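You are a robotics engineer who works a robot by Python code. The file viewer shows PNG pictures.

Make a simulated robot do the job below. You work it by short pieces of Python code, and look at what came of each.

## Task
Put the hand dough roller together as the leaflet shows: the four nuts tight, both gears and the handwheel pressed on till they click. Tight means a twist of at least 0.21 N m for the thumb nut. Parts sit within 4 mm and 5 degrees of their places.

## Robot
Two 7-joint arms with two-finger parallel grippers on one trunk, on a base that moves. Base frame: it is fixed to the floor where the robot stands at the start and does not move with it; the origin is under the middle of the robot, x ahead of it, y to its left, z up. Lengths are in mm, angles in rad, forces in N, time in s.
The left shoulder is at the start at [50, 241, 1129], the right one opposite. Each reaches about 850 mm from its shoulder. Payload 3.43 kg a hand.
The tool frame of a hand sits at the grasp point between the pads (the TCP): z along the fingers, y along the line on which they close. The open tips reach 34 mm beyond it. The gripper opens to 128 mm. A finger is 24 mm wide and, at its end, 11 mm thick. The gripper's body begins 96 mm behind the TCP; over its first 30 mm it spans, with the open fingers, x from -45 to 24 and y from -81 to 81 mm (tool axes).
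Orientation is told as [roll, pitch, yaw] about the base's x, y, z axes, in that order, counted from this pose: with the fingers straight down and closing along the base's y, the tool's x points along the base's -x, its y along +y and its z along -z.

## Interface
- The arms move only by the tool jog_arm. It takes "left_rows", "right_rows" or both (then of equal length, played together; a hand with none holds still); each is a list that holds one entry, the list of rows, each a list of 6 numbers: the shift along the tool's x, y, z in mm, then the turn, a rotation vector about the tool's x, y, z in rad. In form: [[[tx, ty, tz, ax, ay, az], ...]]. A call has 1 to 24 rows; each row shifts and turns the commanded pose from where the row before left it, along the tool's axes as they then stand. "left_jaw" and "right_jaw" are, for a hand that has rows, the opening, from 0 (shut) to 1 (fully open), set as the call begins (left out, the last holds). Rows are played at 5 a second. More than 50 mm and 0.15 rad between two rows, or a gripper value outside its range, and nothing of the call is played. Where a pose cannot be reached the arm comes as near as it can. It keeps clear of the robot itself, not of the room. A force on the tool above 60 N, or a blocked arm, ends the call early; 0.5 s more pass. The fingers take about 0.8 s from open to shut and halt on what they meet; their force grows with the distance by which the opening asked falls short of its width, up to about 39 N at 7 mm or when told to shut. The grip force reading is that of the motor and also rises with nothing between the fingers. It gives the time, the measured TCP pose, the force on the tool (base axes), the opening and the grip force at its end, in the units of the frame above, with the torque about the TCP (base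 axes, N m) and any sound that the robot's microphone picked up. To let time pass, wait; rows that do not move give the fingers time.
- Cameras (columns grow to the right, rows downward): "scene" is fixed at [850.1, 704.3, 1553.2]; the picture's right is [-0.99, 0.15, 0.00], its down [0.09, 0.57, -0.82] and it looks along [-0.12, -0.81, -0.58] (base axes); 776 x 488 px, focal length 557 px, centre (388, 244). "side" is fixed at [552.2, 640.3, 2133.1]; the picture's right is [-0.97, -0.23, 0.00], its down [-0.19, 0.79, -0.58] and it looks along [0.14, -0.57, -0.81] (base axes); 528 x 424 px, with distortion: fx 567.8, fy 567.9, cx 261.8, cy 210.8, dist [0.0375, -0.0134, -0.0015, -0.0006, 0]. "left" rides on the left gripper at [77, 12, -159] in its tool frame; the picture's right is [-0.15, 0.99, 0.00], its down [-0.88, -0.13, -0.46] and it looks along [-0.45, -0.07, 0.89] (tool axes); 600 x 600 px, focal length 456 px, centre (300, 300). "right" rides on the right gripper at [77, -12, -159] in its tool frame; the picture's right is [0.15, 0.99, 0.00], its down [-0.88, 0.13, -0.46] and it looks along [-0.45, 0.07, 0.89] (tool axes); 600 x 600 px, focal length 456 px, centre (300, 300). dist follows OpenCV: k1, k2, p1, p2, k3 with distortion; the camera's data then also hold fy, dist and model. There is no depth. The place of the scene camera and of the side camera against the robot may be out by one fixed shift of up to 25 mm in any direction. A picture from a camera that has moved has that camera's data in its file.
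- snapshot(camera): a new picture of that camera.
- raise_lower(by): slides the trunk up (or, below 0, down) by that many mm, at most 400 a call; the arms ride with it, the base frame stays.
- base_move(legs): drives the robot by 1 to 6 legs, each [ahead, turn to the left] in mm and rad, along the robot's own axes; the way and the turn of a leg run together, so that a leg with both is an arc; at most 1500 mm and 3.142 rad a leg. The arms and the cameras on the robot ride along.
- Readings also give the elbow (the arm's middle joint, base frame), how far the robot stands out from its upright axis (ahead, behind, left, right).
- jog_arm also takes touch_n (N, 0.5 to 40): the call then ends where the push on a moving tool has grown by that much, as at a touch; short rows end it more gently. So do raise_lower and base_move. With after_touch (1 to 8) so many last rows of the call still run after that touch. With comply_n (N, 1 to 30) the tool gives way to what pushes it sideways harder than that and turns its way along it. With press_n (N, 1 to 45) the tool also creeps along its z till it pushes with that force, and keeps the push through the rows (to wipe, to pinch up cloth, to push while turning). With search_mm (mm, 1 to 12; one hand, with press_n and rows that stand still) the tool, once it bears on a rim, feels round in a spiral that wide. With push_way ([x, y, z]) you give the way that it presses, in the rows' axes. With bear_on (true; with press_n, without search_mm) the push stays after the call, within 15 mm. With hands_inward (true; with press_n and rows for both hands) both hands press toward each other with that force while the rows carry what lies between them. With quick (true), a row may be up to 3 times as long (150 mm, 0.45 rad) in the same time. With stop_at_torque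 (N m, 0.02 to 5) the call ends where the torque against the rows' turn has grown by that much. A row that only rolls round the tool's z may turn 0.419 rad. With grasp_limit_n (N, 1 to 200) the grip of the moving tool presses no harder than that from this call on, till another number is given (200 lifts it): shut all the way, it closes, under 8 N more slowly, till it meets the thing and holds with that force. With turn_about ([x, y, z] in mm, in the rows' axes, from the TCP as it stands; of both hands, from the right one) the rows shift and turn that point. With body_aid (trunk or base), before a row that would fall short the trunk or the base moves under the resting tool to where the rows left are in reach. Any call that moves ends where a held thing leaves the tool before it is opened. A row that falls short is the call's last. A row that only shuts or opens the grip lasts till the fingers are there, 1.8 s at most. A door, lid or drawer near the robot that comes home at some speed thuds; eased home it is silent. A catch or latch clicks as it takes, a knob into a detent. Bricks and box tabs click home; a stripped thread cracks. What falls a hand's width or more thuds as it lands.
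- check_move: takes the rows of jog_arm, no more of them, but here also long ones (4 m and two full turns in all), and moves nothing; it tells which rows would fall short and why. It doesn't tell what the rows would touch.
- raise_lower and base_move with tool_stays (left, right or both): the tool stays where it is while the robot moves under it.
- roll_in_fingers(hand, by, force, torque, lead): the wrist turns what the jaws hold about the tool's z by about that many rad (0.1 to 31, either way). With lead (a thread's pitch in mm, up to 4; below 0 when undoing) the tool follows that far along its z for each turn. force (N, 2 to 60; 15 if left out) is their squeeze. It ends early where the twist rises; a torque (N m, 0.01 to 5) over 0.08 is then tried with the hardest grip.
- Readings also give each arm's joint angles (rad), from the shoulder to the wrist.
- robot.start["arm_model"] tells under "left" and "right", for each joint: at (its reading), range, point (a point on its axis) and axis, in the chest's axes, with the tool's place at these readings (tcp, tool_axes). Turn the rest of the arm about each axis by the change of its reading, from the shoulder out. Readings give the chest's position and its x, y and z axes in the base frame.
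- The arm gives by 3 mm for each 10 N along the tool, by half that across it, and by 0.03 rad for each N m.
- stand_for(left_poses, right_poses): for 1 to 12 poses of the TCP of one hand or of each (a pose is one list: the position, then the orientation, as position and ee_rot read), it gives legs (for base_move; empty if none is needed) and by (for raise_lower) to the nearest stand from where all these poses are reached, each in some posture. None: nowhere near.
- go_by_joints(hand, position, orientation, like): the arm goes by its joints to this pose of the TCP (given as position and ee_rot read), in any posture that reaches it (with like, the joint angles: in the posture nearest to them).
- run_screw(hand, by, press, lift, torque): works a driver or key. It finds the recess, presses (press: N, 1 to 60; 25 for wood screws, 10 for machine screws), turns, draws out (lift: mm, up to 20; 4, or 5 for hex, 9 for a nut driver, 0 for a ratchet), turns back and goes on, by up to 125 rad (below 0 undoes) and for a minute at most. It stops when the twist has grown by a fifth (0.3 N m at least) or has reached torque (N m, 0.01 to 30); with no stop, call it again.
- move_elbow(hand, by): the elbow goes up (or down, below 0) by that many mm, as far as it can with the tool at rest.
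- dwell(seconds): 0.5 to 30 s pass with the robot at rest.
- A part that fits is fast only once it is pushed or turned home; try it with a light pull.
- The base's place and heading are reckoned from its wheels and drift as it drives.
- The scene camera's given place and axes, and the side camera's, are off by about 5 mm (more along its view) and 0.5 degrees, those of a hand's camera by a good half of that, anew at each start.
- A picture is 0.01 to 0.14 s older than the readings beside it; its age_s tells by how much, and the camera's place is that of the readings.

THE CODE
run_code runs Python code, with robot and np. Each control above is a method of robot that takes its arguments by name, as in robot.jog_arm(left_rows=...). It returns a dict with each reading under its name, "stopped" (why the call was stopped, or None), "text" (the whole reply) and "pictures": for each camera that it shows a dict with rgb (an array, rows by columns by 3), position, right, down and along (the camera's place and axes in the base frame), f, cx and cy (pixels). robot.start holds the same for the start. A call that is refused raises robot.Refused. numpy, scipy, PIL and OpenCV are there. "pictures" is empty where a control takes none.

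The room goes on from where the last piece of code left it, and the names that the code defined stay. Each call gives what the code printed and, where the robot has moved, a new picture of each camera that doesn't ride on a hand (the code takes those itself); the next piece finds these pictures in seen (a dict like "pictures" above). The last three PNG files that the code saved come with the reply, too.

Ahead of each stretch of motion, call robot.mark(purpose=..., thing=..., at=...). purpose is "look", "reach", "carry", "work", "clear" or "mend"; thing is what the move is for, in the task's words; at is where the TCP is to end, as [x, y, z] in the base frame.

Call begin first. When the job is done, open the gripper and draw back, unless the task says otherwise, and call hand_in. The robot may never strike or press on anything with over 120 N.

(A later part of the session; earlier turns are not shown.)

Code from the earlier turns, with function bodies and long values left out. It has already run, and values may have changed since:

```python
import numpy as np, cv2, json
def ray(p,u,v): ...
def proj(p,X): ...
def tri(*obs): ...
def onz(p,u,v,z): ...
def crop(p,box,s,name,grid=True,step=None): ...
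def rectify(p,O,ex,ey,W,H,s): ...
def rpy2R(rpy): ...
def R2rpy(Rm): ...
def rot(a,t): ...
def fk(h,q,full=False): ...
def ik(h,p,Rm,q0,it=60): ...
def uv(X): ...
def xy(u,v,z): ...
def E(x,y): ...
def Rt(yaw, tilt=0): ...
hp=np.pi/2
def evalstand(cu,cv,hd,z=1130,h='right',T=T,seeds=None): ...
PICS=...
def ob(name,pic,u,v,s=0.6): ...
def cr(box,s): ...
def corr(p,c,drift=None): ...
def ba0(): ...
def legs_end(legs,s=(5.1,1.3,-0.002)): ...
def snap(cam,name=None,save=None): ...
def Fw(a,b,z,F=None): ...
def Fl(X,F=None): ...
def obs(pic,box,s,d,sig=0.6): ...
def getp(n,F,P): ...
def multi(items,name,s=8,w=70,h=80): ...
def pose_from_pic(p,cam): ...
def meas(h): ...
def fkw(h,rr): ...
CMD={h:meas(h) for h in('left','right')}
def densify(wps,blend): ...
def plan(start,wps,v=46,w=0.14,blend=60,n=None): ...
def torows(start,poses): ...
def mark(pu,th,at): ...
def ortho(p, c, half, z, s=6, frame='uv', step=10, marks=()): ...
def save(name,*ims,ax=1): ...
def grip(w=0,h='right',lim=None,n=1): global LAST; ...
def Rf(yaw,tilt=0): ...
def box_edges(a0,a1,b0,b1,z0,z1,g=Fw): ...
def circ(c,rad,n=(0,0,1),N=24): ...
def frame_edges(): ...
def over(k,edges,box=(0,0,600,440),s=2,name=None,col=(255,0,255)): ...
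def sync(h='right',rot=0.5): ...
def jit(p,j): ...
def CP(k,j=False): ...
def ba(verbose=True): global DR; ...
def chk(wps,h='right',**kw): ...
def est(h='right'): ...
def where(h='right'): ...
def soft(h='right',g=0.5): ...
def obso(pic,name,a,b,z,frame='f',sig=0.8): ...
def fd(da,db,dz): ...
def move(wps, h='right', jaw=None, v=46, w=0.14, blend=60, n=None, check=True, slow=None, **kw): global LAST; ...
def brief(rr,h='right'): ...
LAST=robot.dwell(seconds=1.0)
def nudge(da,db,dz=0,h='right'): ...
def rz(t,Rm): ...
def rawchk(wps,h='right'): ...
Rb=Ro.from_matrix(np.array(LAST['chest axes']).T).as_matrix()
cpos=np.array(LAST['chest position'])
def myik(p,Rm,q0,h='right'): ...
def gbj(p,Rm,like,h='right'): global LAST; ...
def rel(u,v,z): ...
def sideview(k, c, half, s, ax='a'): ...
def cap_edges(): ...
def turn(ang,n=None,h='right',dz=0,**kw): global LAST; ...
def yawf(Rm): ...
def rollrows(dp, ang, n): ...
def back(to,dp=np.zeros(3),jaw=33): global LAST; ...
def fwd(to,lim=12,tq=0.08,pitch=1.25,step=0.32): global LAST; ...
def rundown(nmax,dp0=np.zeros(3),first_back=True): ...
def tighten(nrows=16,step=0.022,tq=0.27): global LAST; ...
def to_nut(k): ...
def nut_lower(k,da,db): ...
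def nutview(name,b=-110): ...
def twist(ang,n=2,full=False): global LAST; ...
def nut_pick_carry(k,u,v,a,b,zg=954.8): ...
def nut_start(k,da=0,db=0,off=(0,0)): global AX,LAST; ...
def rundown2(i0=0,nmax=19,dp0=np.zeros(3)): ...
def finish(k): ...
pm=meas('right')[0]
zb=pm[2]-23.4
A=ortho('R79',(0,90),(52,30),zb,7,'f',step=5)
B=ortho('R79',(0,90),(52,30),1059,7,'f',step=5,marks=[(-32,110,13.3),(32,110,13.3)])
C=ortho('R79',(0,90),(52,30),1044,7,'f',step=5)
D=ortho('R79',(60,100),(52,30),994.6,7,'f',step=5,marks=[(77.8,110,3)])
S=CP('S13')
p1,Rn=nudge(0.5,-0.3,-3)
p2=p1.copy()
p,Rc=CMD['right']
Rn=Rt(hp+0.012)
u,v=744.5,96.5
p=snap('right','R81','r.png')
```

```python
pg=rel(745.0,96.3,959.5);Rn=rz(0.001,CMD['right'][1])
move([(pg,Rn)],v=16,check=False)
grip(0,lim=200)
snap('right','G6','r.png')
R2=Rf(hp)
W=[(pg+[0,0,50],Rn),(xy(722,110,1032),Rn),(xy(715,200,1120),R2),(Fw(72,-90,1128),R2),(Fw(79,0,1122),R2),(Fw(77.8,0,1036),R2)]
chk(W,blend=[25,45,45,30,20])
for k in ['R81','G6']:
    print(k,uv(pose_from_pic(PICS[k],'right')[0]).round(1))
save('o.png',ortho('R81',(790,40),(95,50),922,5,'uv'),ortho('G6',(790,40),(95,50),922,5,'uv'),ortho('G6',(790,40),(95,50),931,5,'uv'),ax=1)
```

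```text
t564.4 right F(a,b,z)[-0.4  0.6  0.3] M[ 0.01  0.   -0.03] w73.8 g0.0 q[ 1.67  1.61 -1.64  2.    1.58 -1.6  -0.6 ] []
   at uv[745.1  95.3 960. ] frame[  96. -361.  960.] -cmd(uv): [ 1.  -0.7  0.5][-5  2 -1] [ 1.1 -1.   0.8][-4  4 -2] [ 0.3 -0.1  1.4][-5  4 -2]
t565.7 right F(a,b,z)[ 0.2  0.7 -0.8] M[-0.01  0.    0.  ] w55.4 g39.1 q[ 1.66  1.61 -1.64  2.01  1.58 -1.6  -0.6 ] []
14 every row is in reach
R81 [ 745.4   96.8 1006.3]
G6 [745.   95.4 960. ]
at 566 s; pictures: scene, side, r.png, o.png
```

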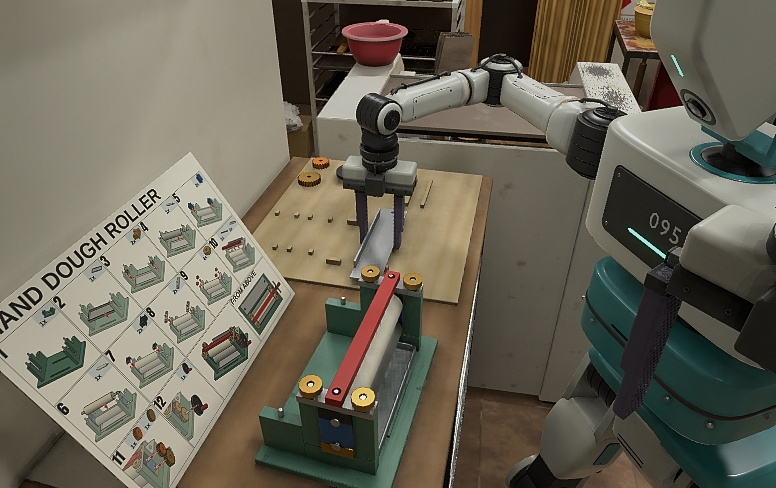

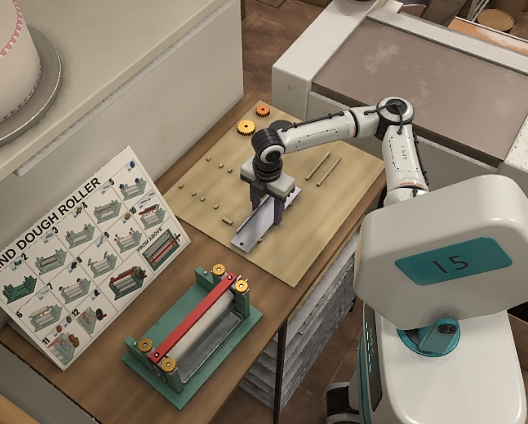

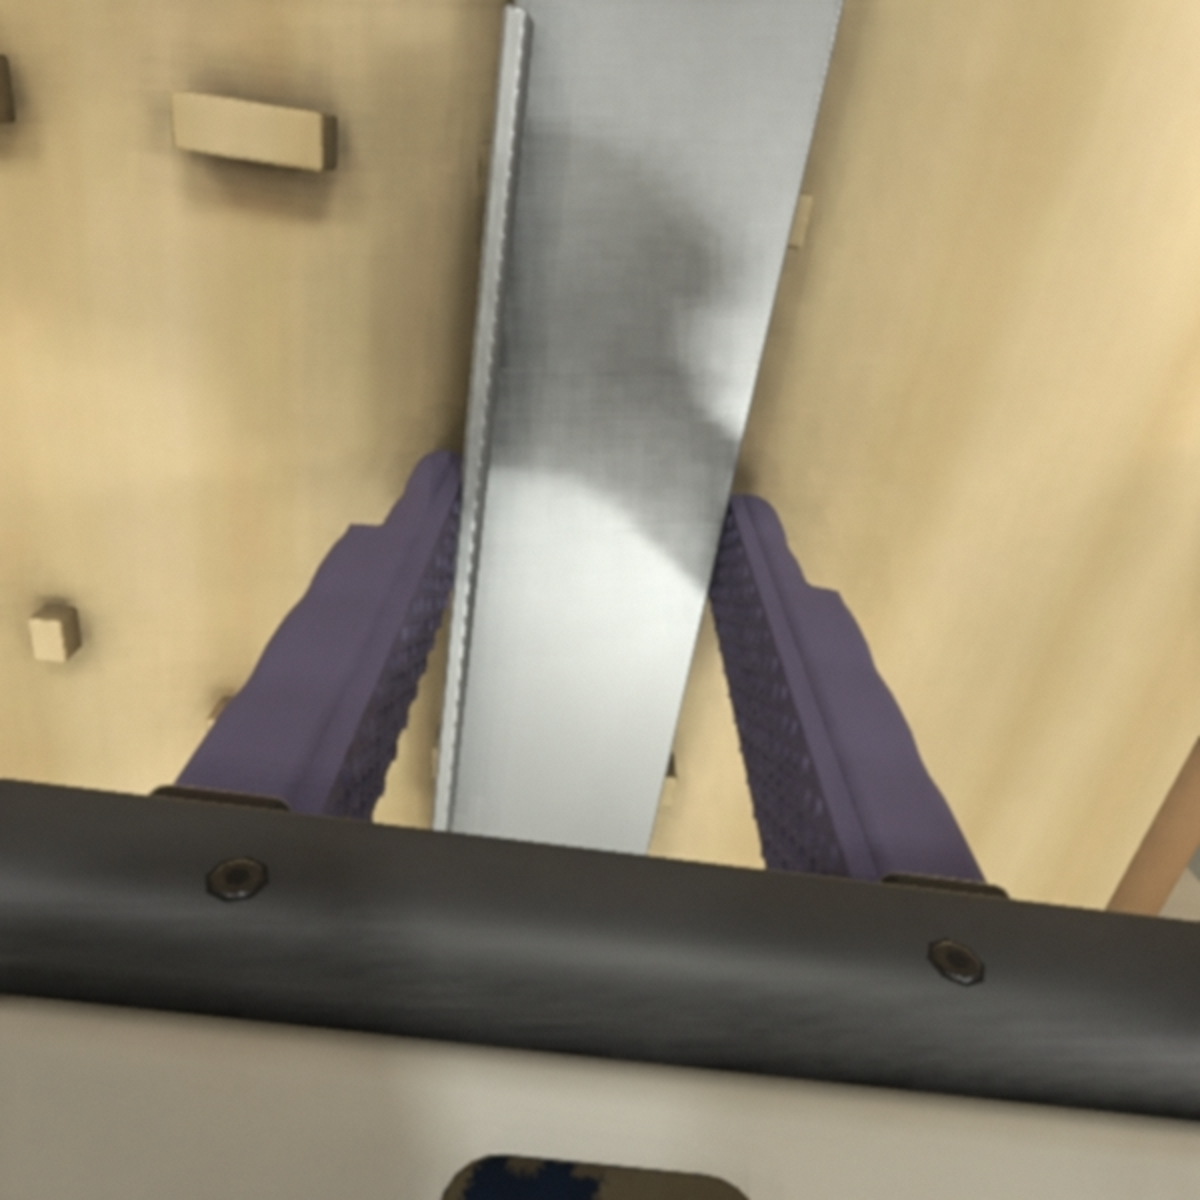

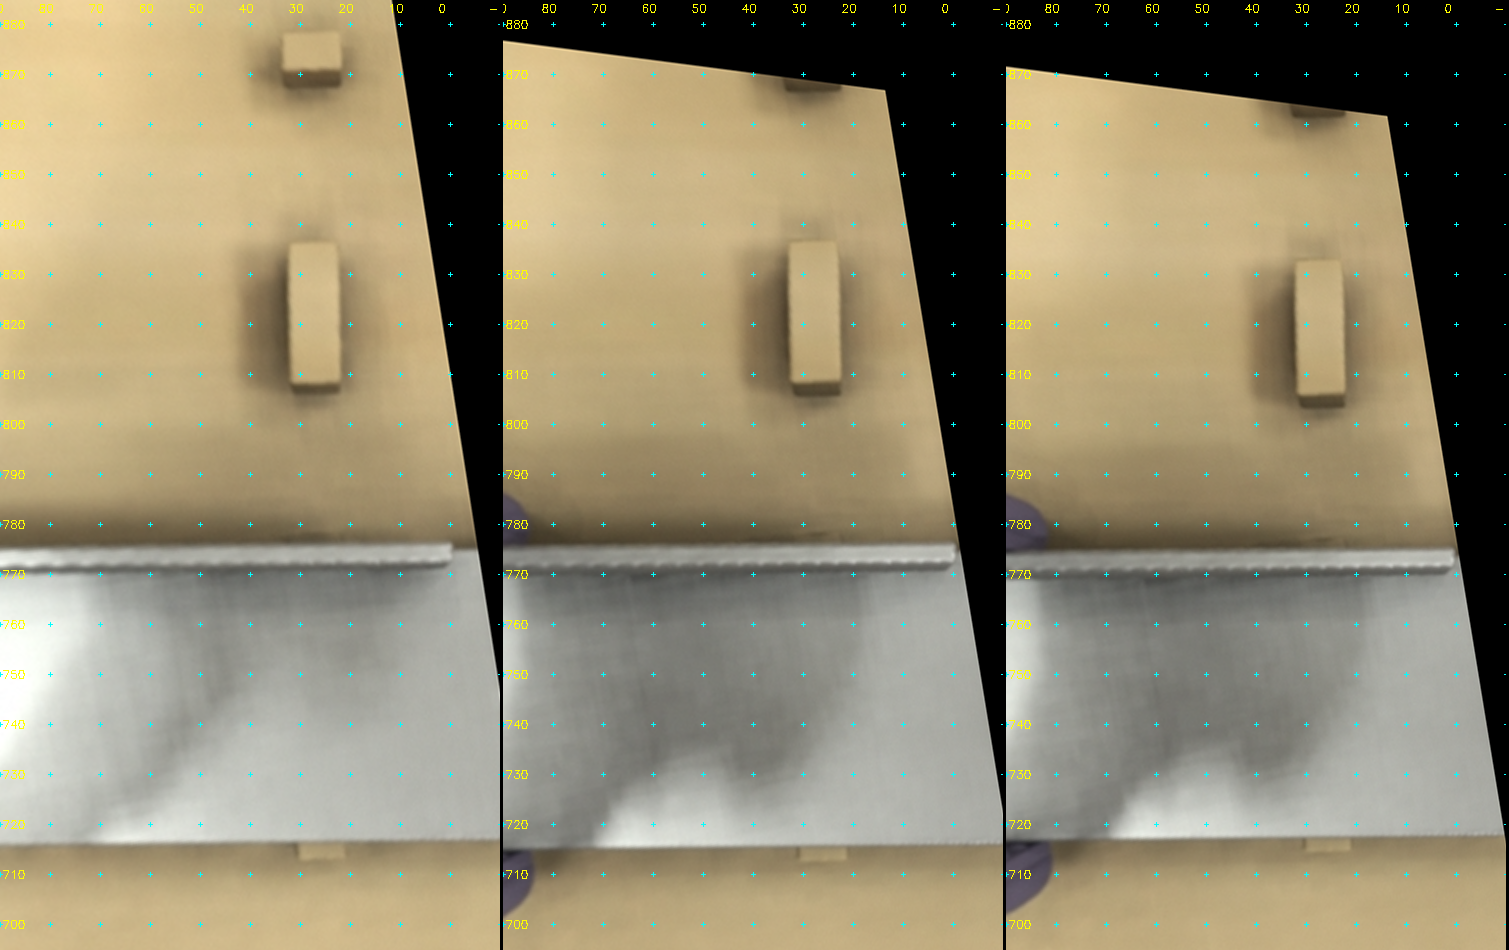

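```python
mark('carry','feed plate',Fw(77.8,-1.3,1015))
W=[(pg+[0,0,50],Rn),(xy(724,110,1032),Rn),(xy(720,200,1120),R2),(Fw(78,-90,1130),R2),(Fw(87,-1.3,1126),R2),(Fw(78.6,-1.3,1035),R2)]
move(W,blend=[25,45,45,30,22],v=40,slow=(14,6))
p=snap('right','R82','r.png');snap('scene','S15')
crop(CP('S15'),(240,240,420,450),6,'s.png')
pm=meas('right')[0]
save('o.png',ortho('R82',(70,0),(50,135),pm[2]-29,4,'f'),ortho('R82',(70,0),(50,135),983,4,'f'),ax=0)
```

```text
t569.9 right F(a,b,z)[-0.8  0.2 -2. ] M[0.01 0.   0.01] w55.4 g38.5 q[ 1.79  0.47 -1.66  1.32  1.75 -1.63 -0.1 ] []
   at uv[ 745.5  456.9 1033.7] frame[  79.     0.2 1033.7] -cmd(uv): [ 0.5  1.5 -1.3][-3 -1  4] [ 1.2  0.3 -0.6][-6 -1  6] [ 0.   1.2 -0.5][-3  0  5]
at 570 s; pictures: scene, side, r.png, s.png, o.png
```

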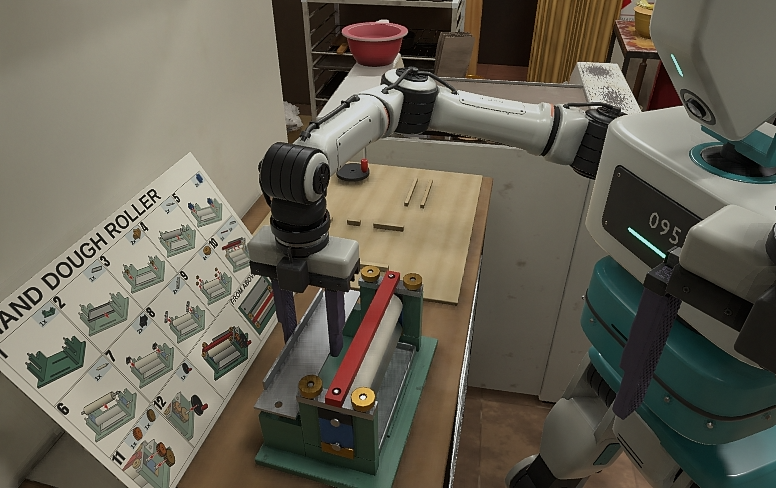

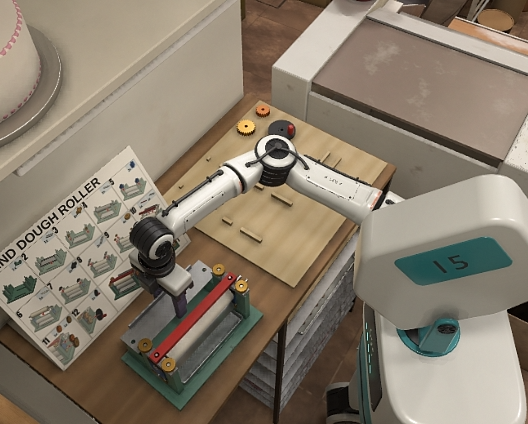

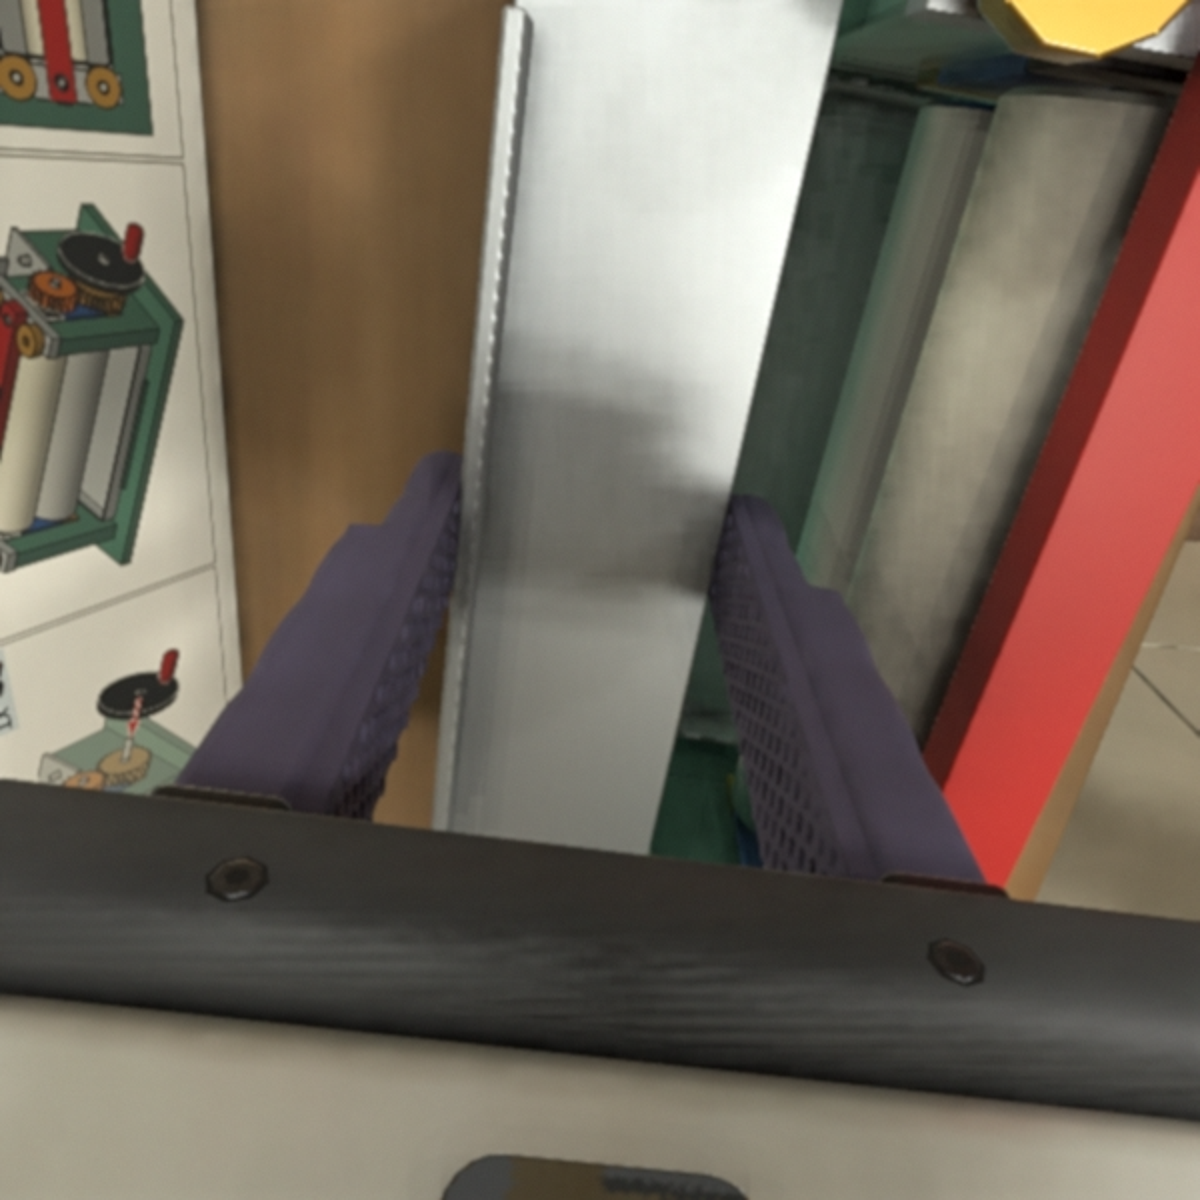

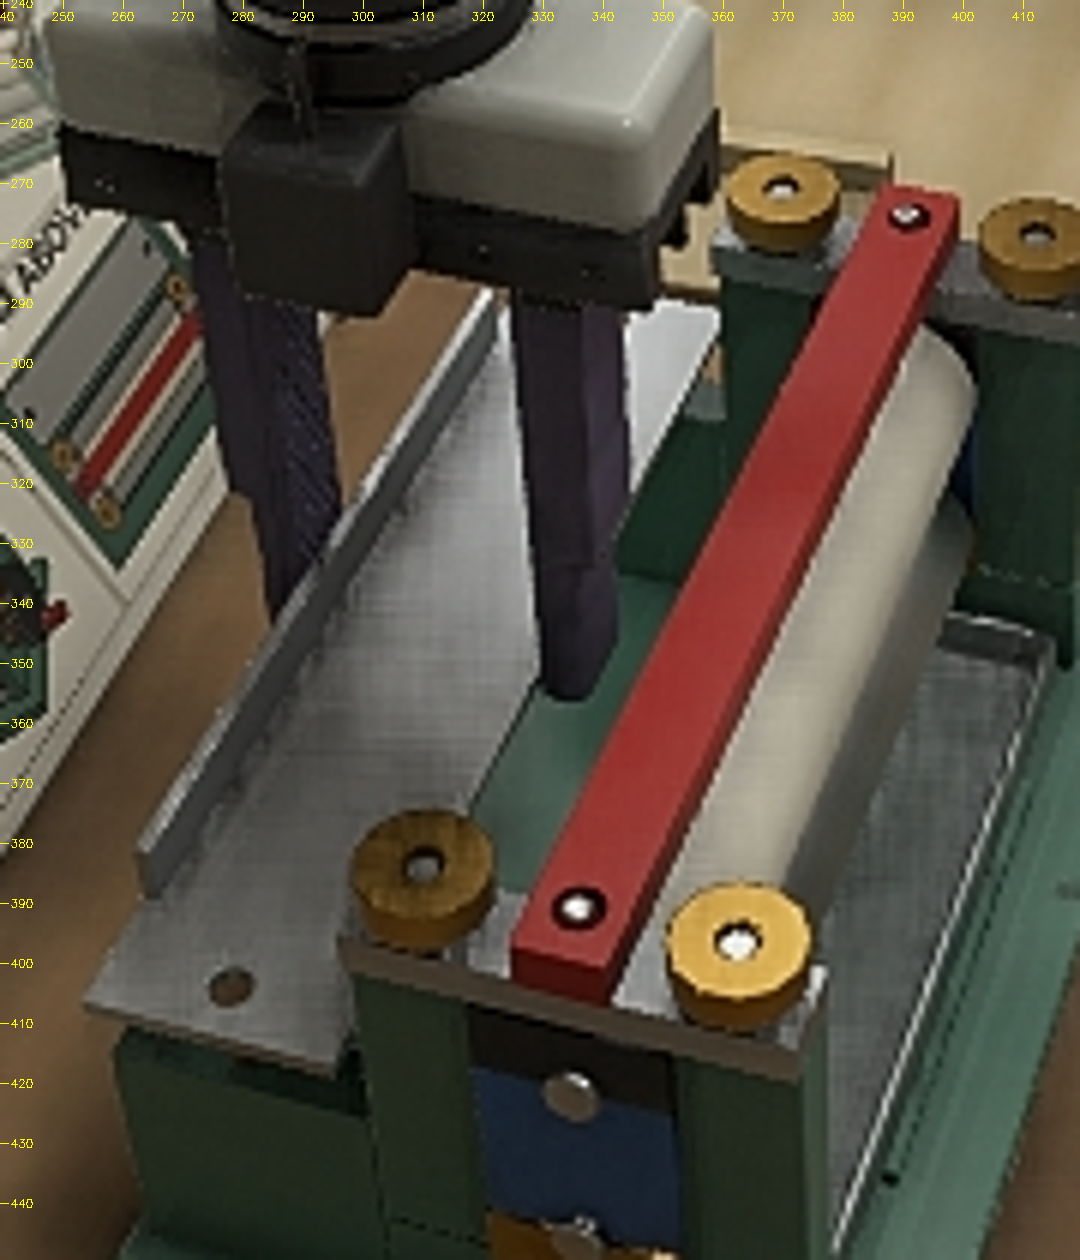

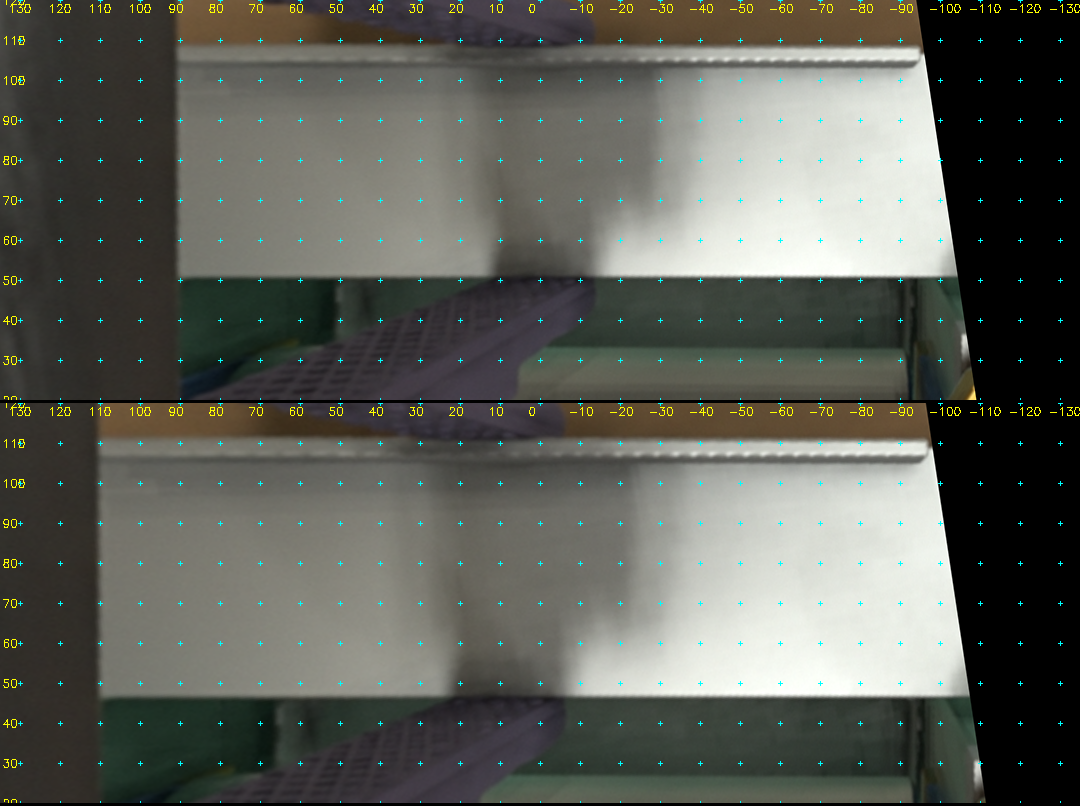

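```python
S=CP('S15');zt=pm[2]-29
print('L hole',Fl(onz(S,277.9-.5,404-.5,zt)).round(1),'pin top',Fl(onz(CP('S14'),280.2-.5,409-.5,994.6)).round(1),'pin base',Fl(onz(CP('S14'),280.6-.5,415.2-.5,983)).round(1))
print('R corner',Fl(onz(S,359.7-.5,291.3-.5,zt)).round(1),'L corners',Fl(onz(S,295.7-.5,416.3-.5,zt)).round(1),Fl(onz(S,253.7-.5,406-.5,zt)).round(1))
save('o.png',ortho('R82',(20,0),(40,125),1056,4,'f'),ortho('R82',(20,0),(40,125),1059,4,'f',marks=[(32,-110,13.3)]),ax=0)
```

```text
L hole [  80.6  110.  1004.7] pin top [ 79.2 109.2 994.6] pin base [ 79.8 109.7 983. ]
R corner [  54.6 -121.8 1004.7] L corners [  52.   120.5 1004.7] [ 107.7  121.3 1004.7]
at 570 s; pictures: o.png
```

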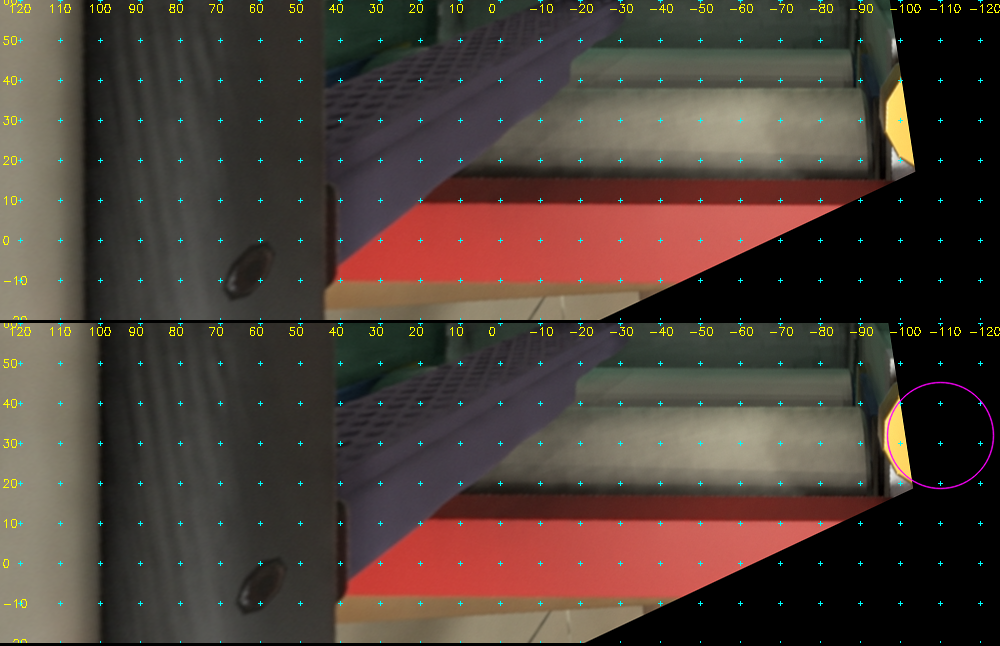

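```python
p1,Rn=nudge(-1.2,-0.6,-3);p2=p1.copy();p2[2]=1009
move([(p1,Rn),(p2,Rn)],v=3.5,blend=1,check=False,touch_n=5)
p=snap('right','R83');snap('scene','S16');snap('side','N4')
crop(CP('S16'),(240,240,420,450),6,'s.png');crop(CP('N4'),(110,240,270,410),6,'n.png')
```

```text
t572.2 right F(a,b,z)[0.6 0.2 0.8] M[-0.27  0.09  0.02] w55.4 g38.9 q[ 1.76  0.48 -1.66  1.34  1.73 -1.61 -0.09] ["stopped in row 9 (right hand): the force on the tool changed by as much as was asked; the commanded pose now lies on the row's line, as far along as the tool go"]
   at uv[ 744.   454.6 1016.2] frame[  77.6   -2.2 1016.2] -cmd(uv): [ 0.2 -0.3  0. ][-3 -1  6] [0.  0.  0.4][-5  1  6] [-0.4  0.5  0.6][-4  1  7]
at 572 s; pictures: scene, side, s.png, n.png
```

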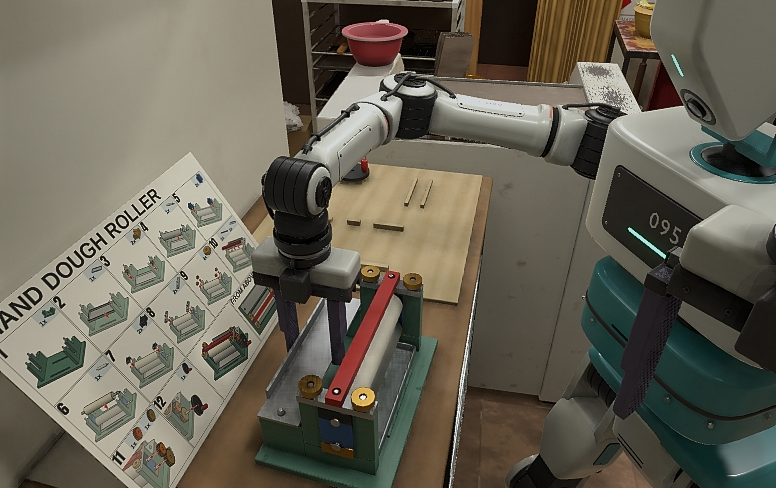

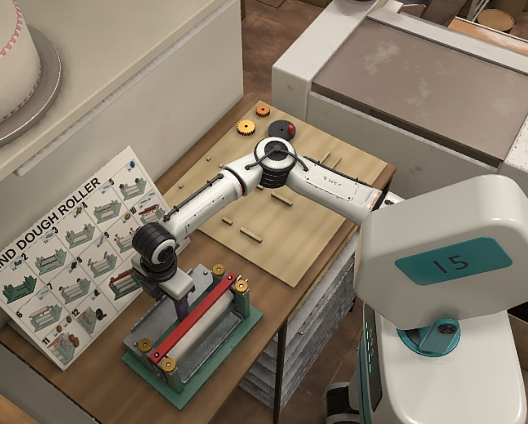

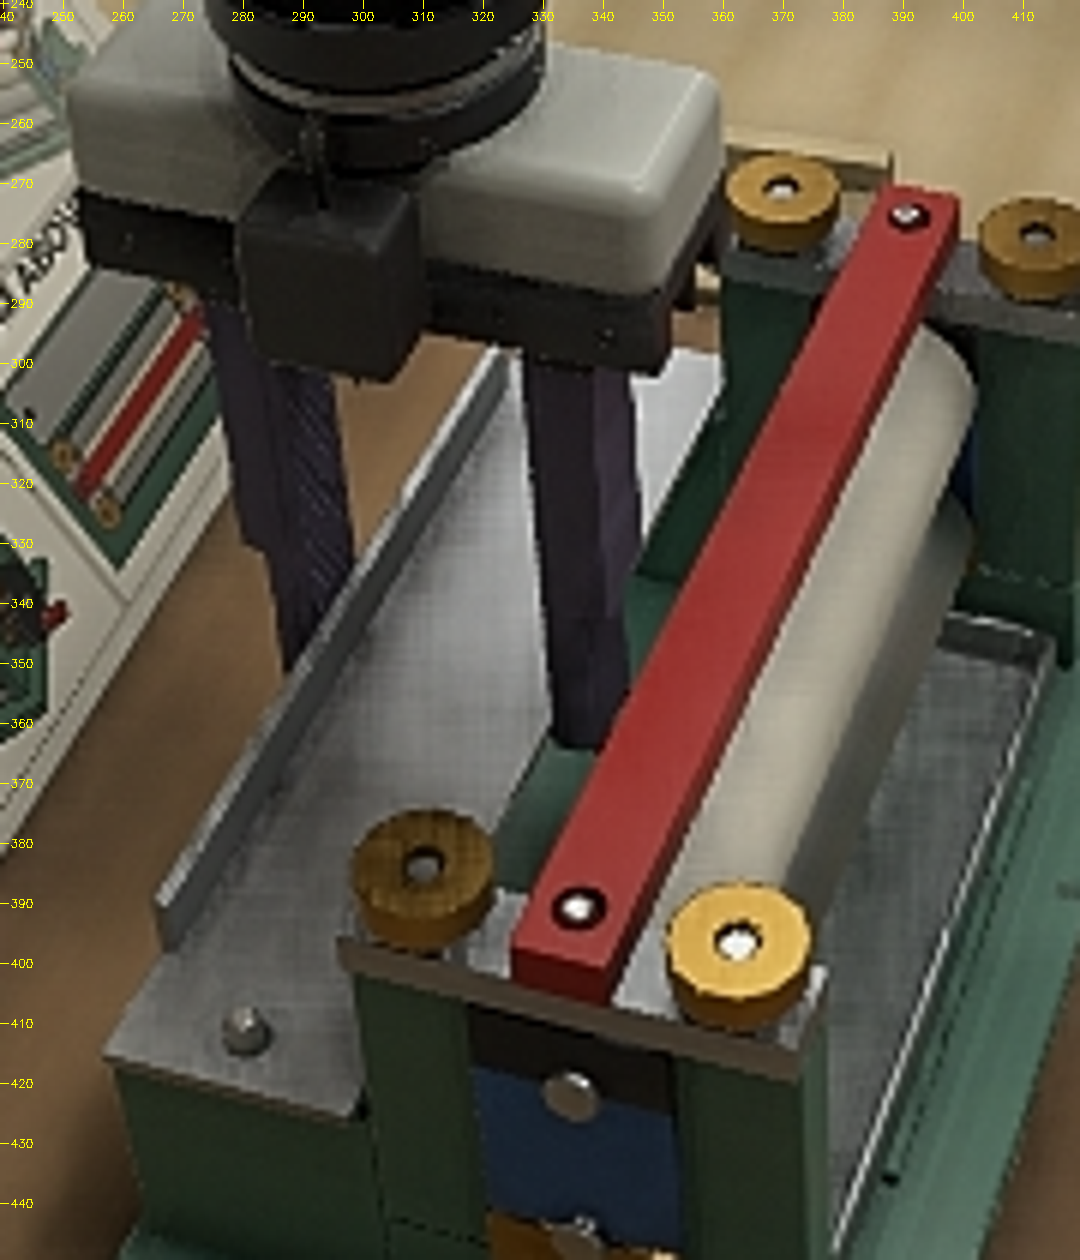

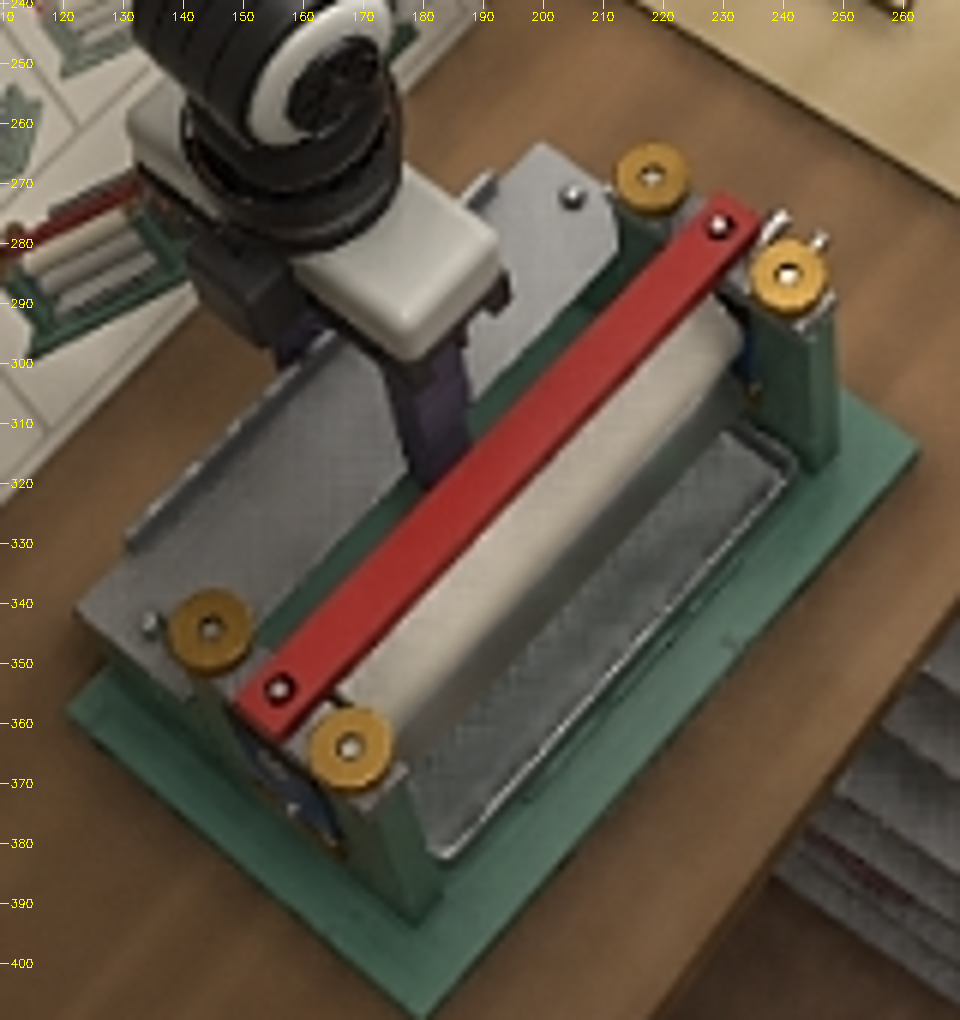

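```python
T=0.5
def pickpose(u,v,z,psi,t=T,off=14.2):
    e=xy(np.cos(psi),np.sin(psi),0);return xy(u,v,z)+off*e,Rt(psi,-t)
RP=Rf(hp,hp-T)
print(np.round(RP[:,2]@np.array([fd(1,0,0),fd(0,1,0),[0,0,1]]).T,2),np.round(RP[:,0]@np.array([fd(1,0,0),fd(0,1,0),[0,0,1]]).T,2))
p,Rc=CMD['right']
for nm,(u,v),zs in [('orange',(980.4,-210.4),1015),('yellow',(979.4,-126.6),969),('wheel',(883.5,-171.3),969)]:
  for psi in (2.0,2.3):
    pg,Rg=pickpose(u,v,953,psi)
    W=[(np.r_[p[:2],1126],Rc),(xy(745,270,1126),Rc),(xy(850,0,1060),Rt(1.85,-0.25)),(pg+[0,0,50],Rg),(pg,Rg),(pg+[0,0,55],Rg),(xy(820,20,1030),Rt(1.8,0.15)),(Fw(10,-260,zs+25),Rf(hp,0.85)),(Fw(0,-200,zs+14),RP),(Fw(0,-150,zs+14),RP)]
    print(nm,psi,end=' ');rawchk(W)
print([ (j['range']) for j in robot.start['arm_model']['right']['joints']] if 'joints' in robot.start['arm_model']['right'] else robot.start['arm_model']['right'])
```

```text
[-0.    0.88 -0.48] [ 0.   -0.48 -0.88]
orange 2.0 every row is in reach
orange 2.3 every row is in reach
yellow 2.0 every row is in reach
yellow 2.3 every row is in reach
wheel 2.0 every row is in reach
wheel 2.3 every row is in reach
{'at': [-0.28362, 2.55987, 0.89692, 1.39347, 2.50821, -1.95372, 0.63076], 'range': [[-1.15192, 2.96706], [-0.40143, 2.56563], [-2.56563, 2.56563], [0.03491, 2.51327], [-2.86234, 2.86234], [-2.00713, 2.00713], [-3.00197, 3.00197]], 'point': [[50.0, -176.8, 0.0], [50.0, -241.2, 0.0], [71.7, -292.2, 74.6], [136.8, -398.4, 253.4], [210.8, -359.1, 304.4], [363.7, -247.8, 381.0], [363.8, -247.8, 326.0]], 'axis': [[0.0, -1.0, 0.0], [-0.9601, 0.0, 0.2798], [0.2338, -0.5494, 0.8022], [-0.6543, 0.5214, 0.5478], [0.7492, 0.5457, 0.3754], [0.5885, -0.8085, 0.001], [0.0021, 0.0003, -1.0]], 'slides': [False, False, False, False, False, False, False], 'tcp': [364.1, -247.7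, 145.0], 'tool_axes': [[-1.0, 0.0017, -0.0021], [0.0017, 1.0, 0.0003], [0.0021, 0.0003, -1.0]]}
at 572 s; pictures: scene, side
```

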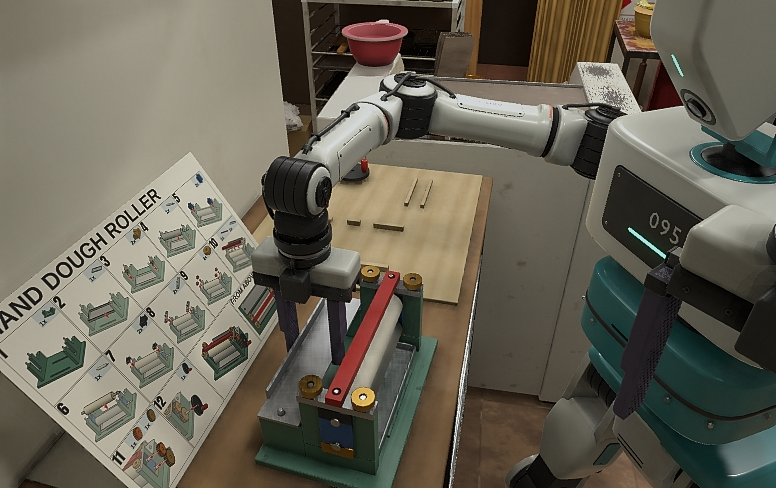

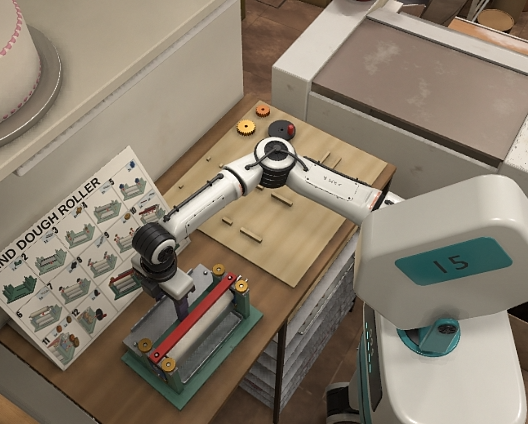

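```python
q=np.array(LAST['right_joint angles'])
pg,Rg=pickpose(980.4,-210.4,953,2.25);zs=969
W=[(np.r_[p[:2],1126],Rc),(xy(745,270,1126),Rc),(xy(850,0,1060),Rt(1.85,-0.25)),(pg+[0,0,50],Rg),(pg,Rg),(pg+[0,0,55],Rg),(xy(820,20,1030),Rt(1.8,0.15)),(Fw(10,-260,zs+25),Rf(hp,0.85)),(Fw(0,-200,zs+14),RP),(Fw(0,-150,zs+14),RP)]
prev=CMD['right']
for w in W:
    for P_,R_ in plan(prev,[w]):
        q,e1,e2,m=myik(P_,R_,q)
    pp,RR,P,Ax=fk('right',q,True);Pw=[Rb@x+cpos for x in P]
    print(uv(w[0]).round(),q.round(2),round(e1,1),round(m,2),'elbow',uv(Pw[3]).round(),'wrist',uv(Pw[5]).round());prev=w
```

```text
[ 744.  455. 1126.] [ 2.04  0.41 -1.8   1.19  1.98 -1.7  -0.17] 0.0 0.31 elbow [ 661.  169. 1316.] wrist [ 744.  455. 1362.]
[ 745.  270. 1126.] [ 2.22  0.97 -1.87  1.71  1.95 -1.76 -0.22] 0.0 0.25 elbow [ 650.   -8. 1298.] wrist [ 745.  270. 1362.]
[ 850.   -0. 1060.] [ 2.03  1.45 -1.77  1.55  1.38 -1.92 -1.23] 0.0 0.08 elbow [ 598. -114. 1211.] wrist [ 834.   56. 1289.]
[ 971. -199. 1003.] [ 1.51  1.45 -1.41  0.94  1.09 -1.36 -2.15] 0.0 0.64 elbow [ 600. -113. 1188.] wrist [ 900. -111. 1210.]
[ 971. -199.  953.] [ 1.32  1.45 -1.37  0.94  1.15 -1.24 -2.09] 0.0 0.77 elbow [ 600. -113. 1178.] wrist [ 900. -111. 1160.]
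[ 971. -199. 1008.] [ 1.44  1.45 -1.31  0.94  1.07 -1.39 -2.16] 0.0 0.62 elbow [ 601. -112. 1186.] wrist [ 900. -111. 1215.]
[ 820.   20. 1030.] [ 1.38  1.6  -1.15  1.53  1.71 -1.76 -1.25] 0.0 0.25 elbow [ 565. -142. 1195.] wrist [ 828.  -14. 1263.]
[664. 200. 994.] [ 1.57  2.01 -1.72  2.29  2.13 -0.84 -0.94] 0.0 0.22 elbow [ 450. -193. 1185.] wrist [ 656.   23. 1150.]
[657. 261. 983.] [ 1.62  1.9  -1.98  2.31  2.31 -0.52 -1.18] 0.0 0.21 elbow [ 482. -184. 1177.] wrist [ 647.   54. 1096.]
[659. 311. 983.] [ 1.33  1.7  -1.72  2.32  2.2  -0.33 -0.98] 0.0 0.19 elbow [ 538. -159. 1191.] wrist [ 649.  104. 1096.]
at 572 s; pictures: none, as the robot has not moved
```

```python
p,Rc=CMD['right'];PSI=2.25
pg,Rg=pickpose(980.4,-210.4,952.5,PSI)
mark('clear','feed plate',np.r_[p[:2],1122])
grip(66,lim=200)
mark('reach','orange gear',pg)
move([(np.r_[p[:2],1128],Rc),(xy(750,270,1124),Rc),(xy(860,-10,1065),Rt(1.9,-0.22)),(pg+[0,0,70],Rg),(pg+[0,0,36],Rg)],jaw=62,blend=[40,70,90,25],slow=(8,5))
p=snap('right','R84','r.png')
save('o.png',ortho('R84',(980,-168),(40,80),929,8,'uv'))
```

```text
t572.9 right F(a,b,z)[-0.6 -0.1  0. ] M[-0.    0.01 -0.01] w66.5 g0.1 q[ 1.76  0.48 -1.66  1.34  1.73 -1.61 -0.09] []
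t577.7 right F(a,b,z)[-0.1 -0.3 -0.3] M[-0.01 -0.03  0.01] w61.5 g0.1 q[ 1.78  1.44 -1.8   0.92  1.18 -1.29 -2.12] []
   at uv[ 972.9 -198.1  989.1] frame[ 337.7 -643.   989.1] -cmd(uv): [1.4 1.3 0.6][-4  3  1] [ 2.  -0.6  1.5][-3  4 -1] [1.1 1.1 1.6][-4  5  1]
at 578 s; pictures: scene, side, r.png, o.png
```

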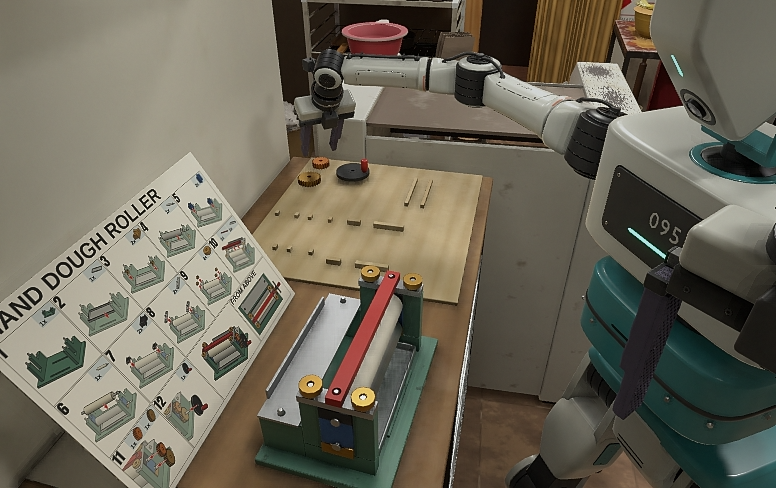

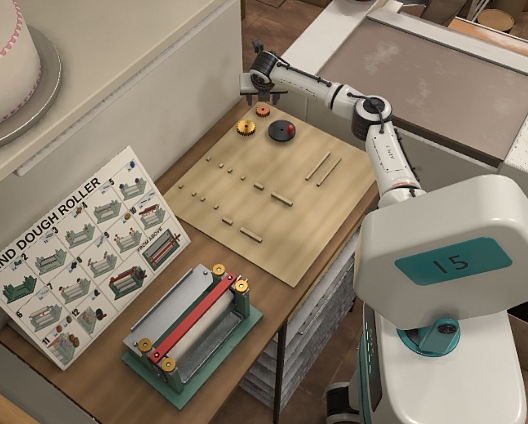

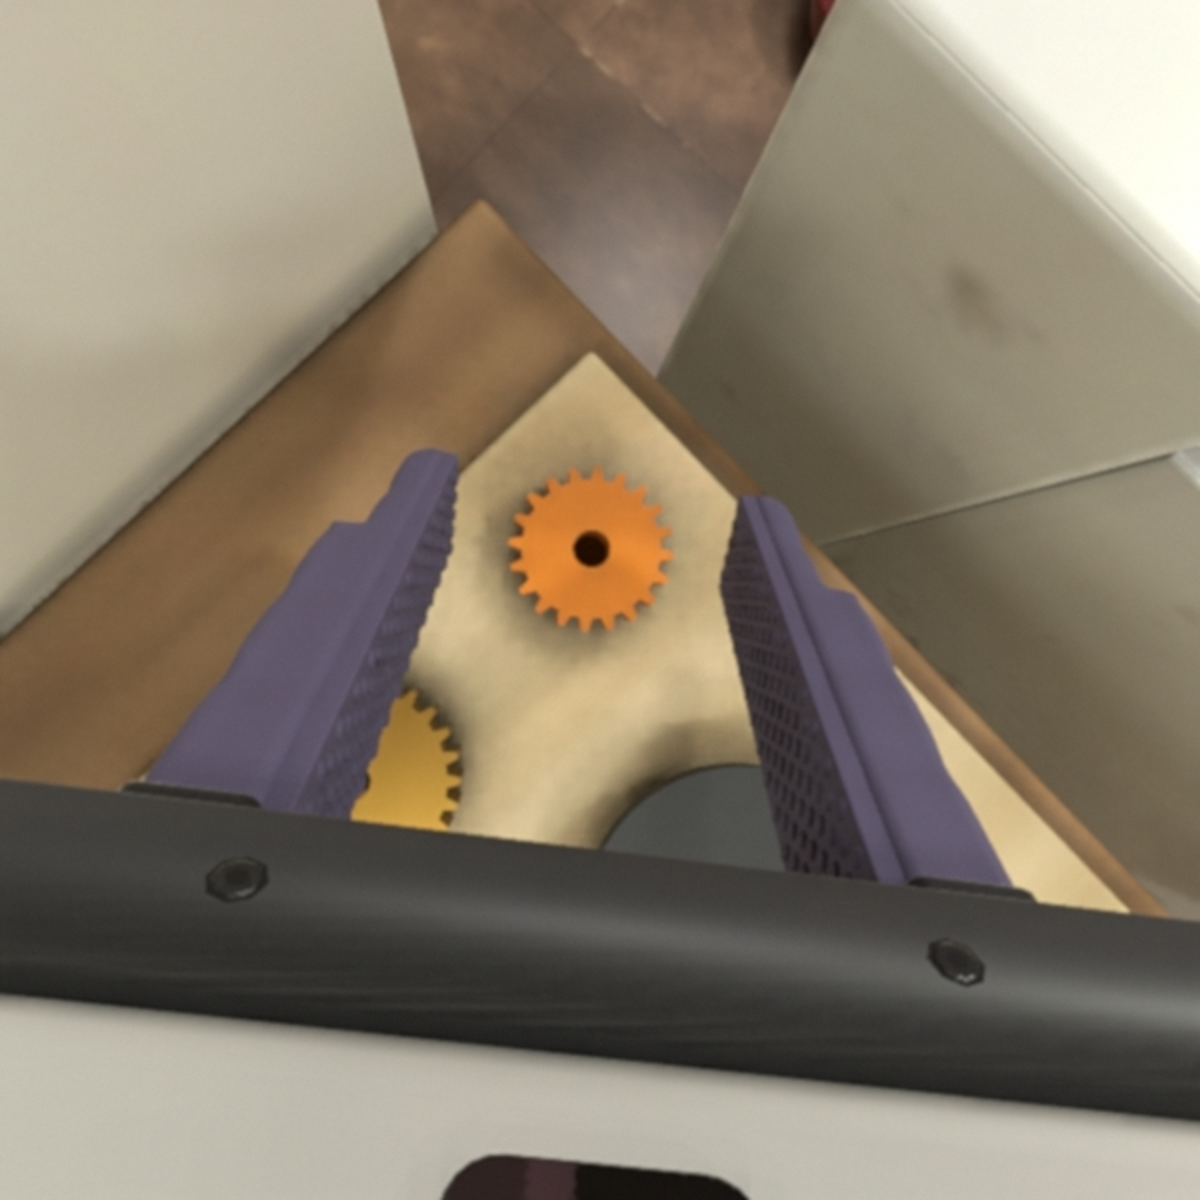

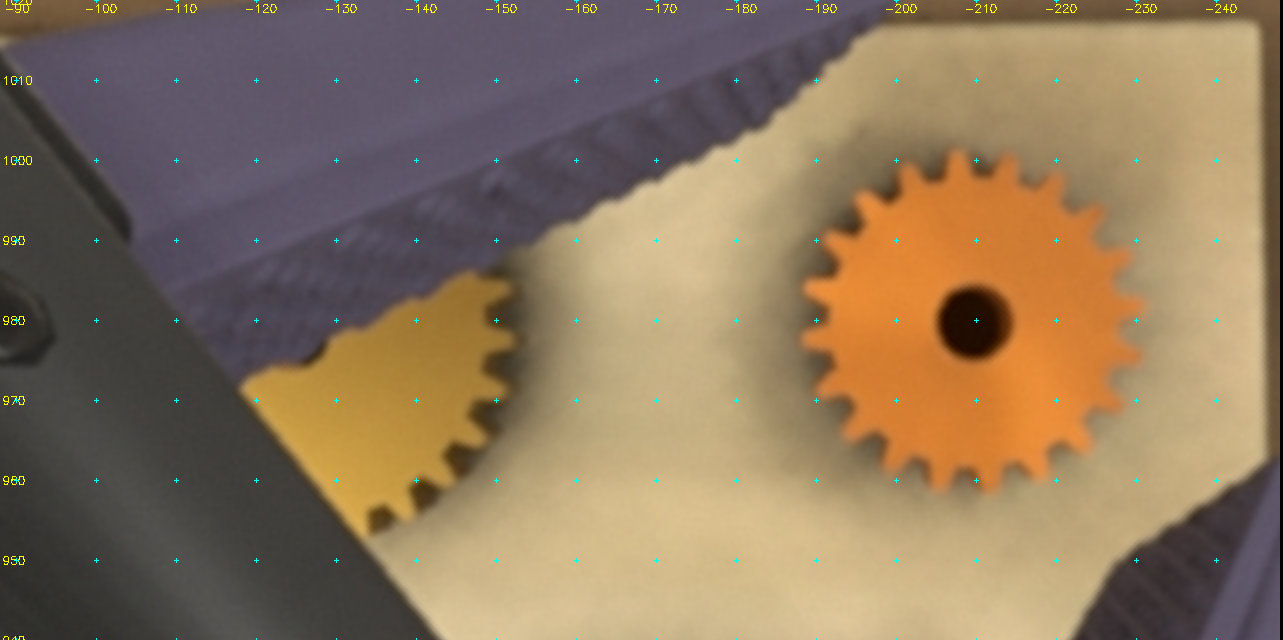

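```python
def gear_pick(u,v,z,psi,name,off=14.2):
    pg,Rg=pickpose(u,v,z,psi,off=off);U=uv(pg)
    dz=np.mean([e[0][2] for e in est('right')])-CMD['right'][0][2]
    pg=rel(U[0],U[1],z-dz);Rg=CMD['right'][1]
    move([(pg+[0,0,8],Rg)],v=14,check=False) if False else None
    move([(pg+[0,0,12],Rg),(pg,Rg)],v=9,blend=5,check=False,touch_n=5)
    grip(0,lim=200)
    snap('right',name,'r.png')
gear_pick(979.7,-209.8,952.5,PSI,'G7')
pm,Rm=meas('right');print(uv(pm))
save('o.png',ortho('G7',(980,-210),40,929,10,'uv'))
```

```text
t579.6 right F(a,b,z)[ 0.7 -0.  -0.2] M[0.01 0.   0.  ] w61.5 g0.0 q[ 1.69  1.45 -1.83  0.93  1.23 -1.2  -2.08] []
   at uv[ 971.  -199.4  953.5] frame[ 335.9 -644.5  953.5] -cmd(uv): [1.6 0.6 2.2][-5  3  0] [1.2 0.2 1.5][-3  4 -1] [1.6 1.  3.6][-4  3  1]
t580.3 right F(a,b,z)[-1.2 -0.1  0. ] M[-0.    0.01 -0.02] w36.9 g39.0 q[ 1.69  1.45 -1.83  0.93  1.23 -1.2  -2.08] []
[ 971.04375541 -199.3679932   953.39085948]
at 580 s; pictures: scene, side, r.png, o.png
```

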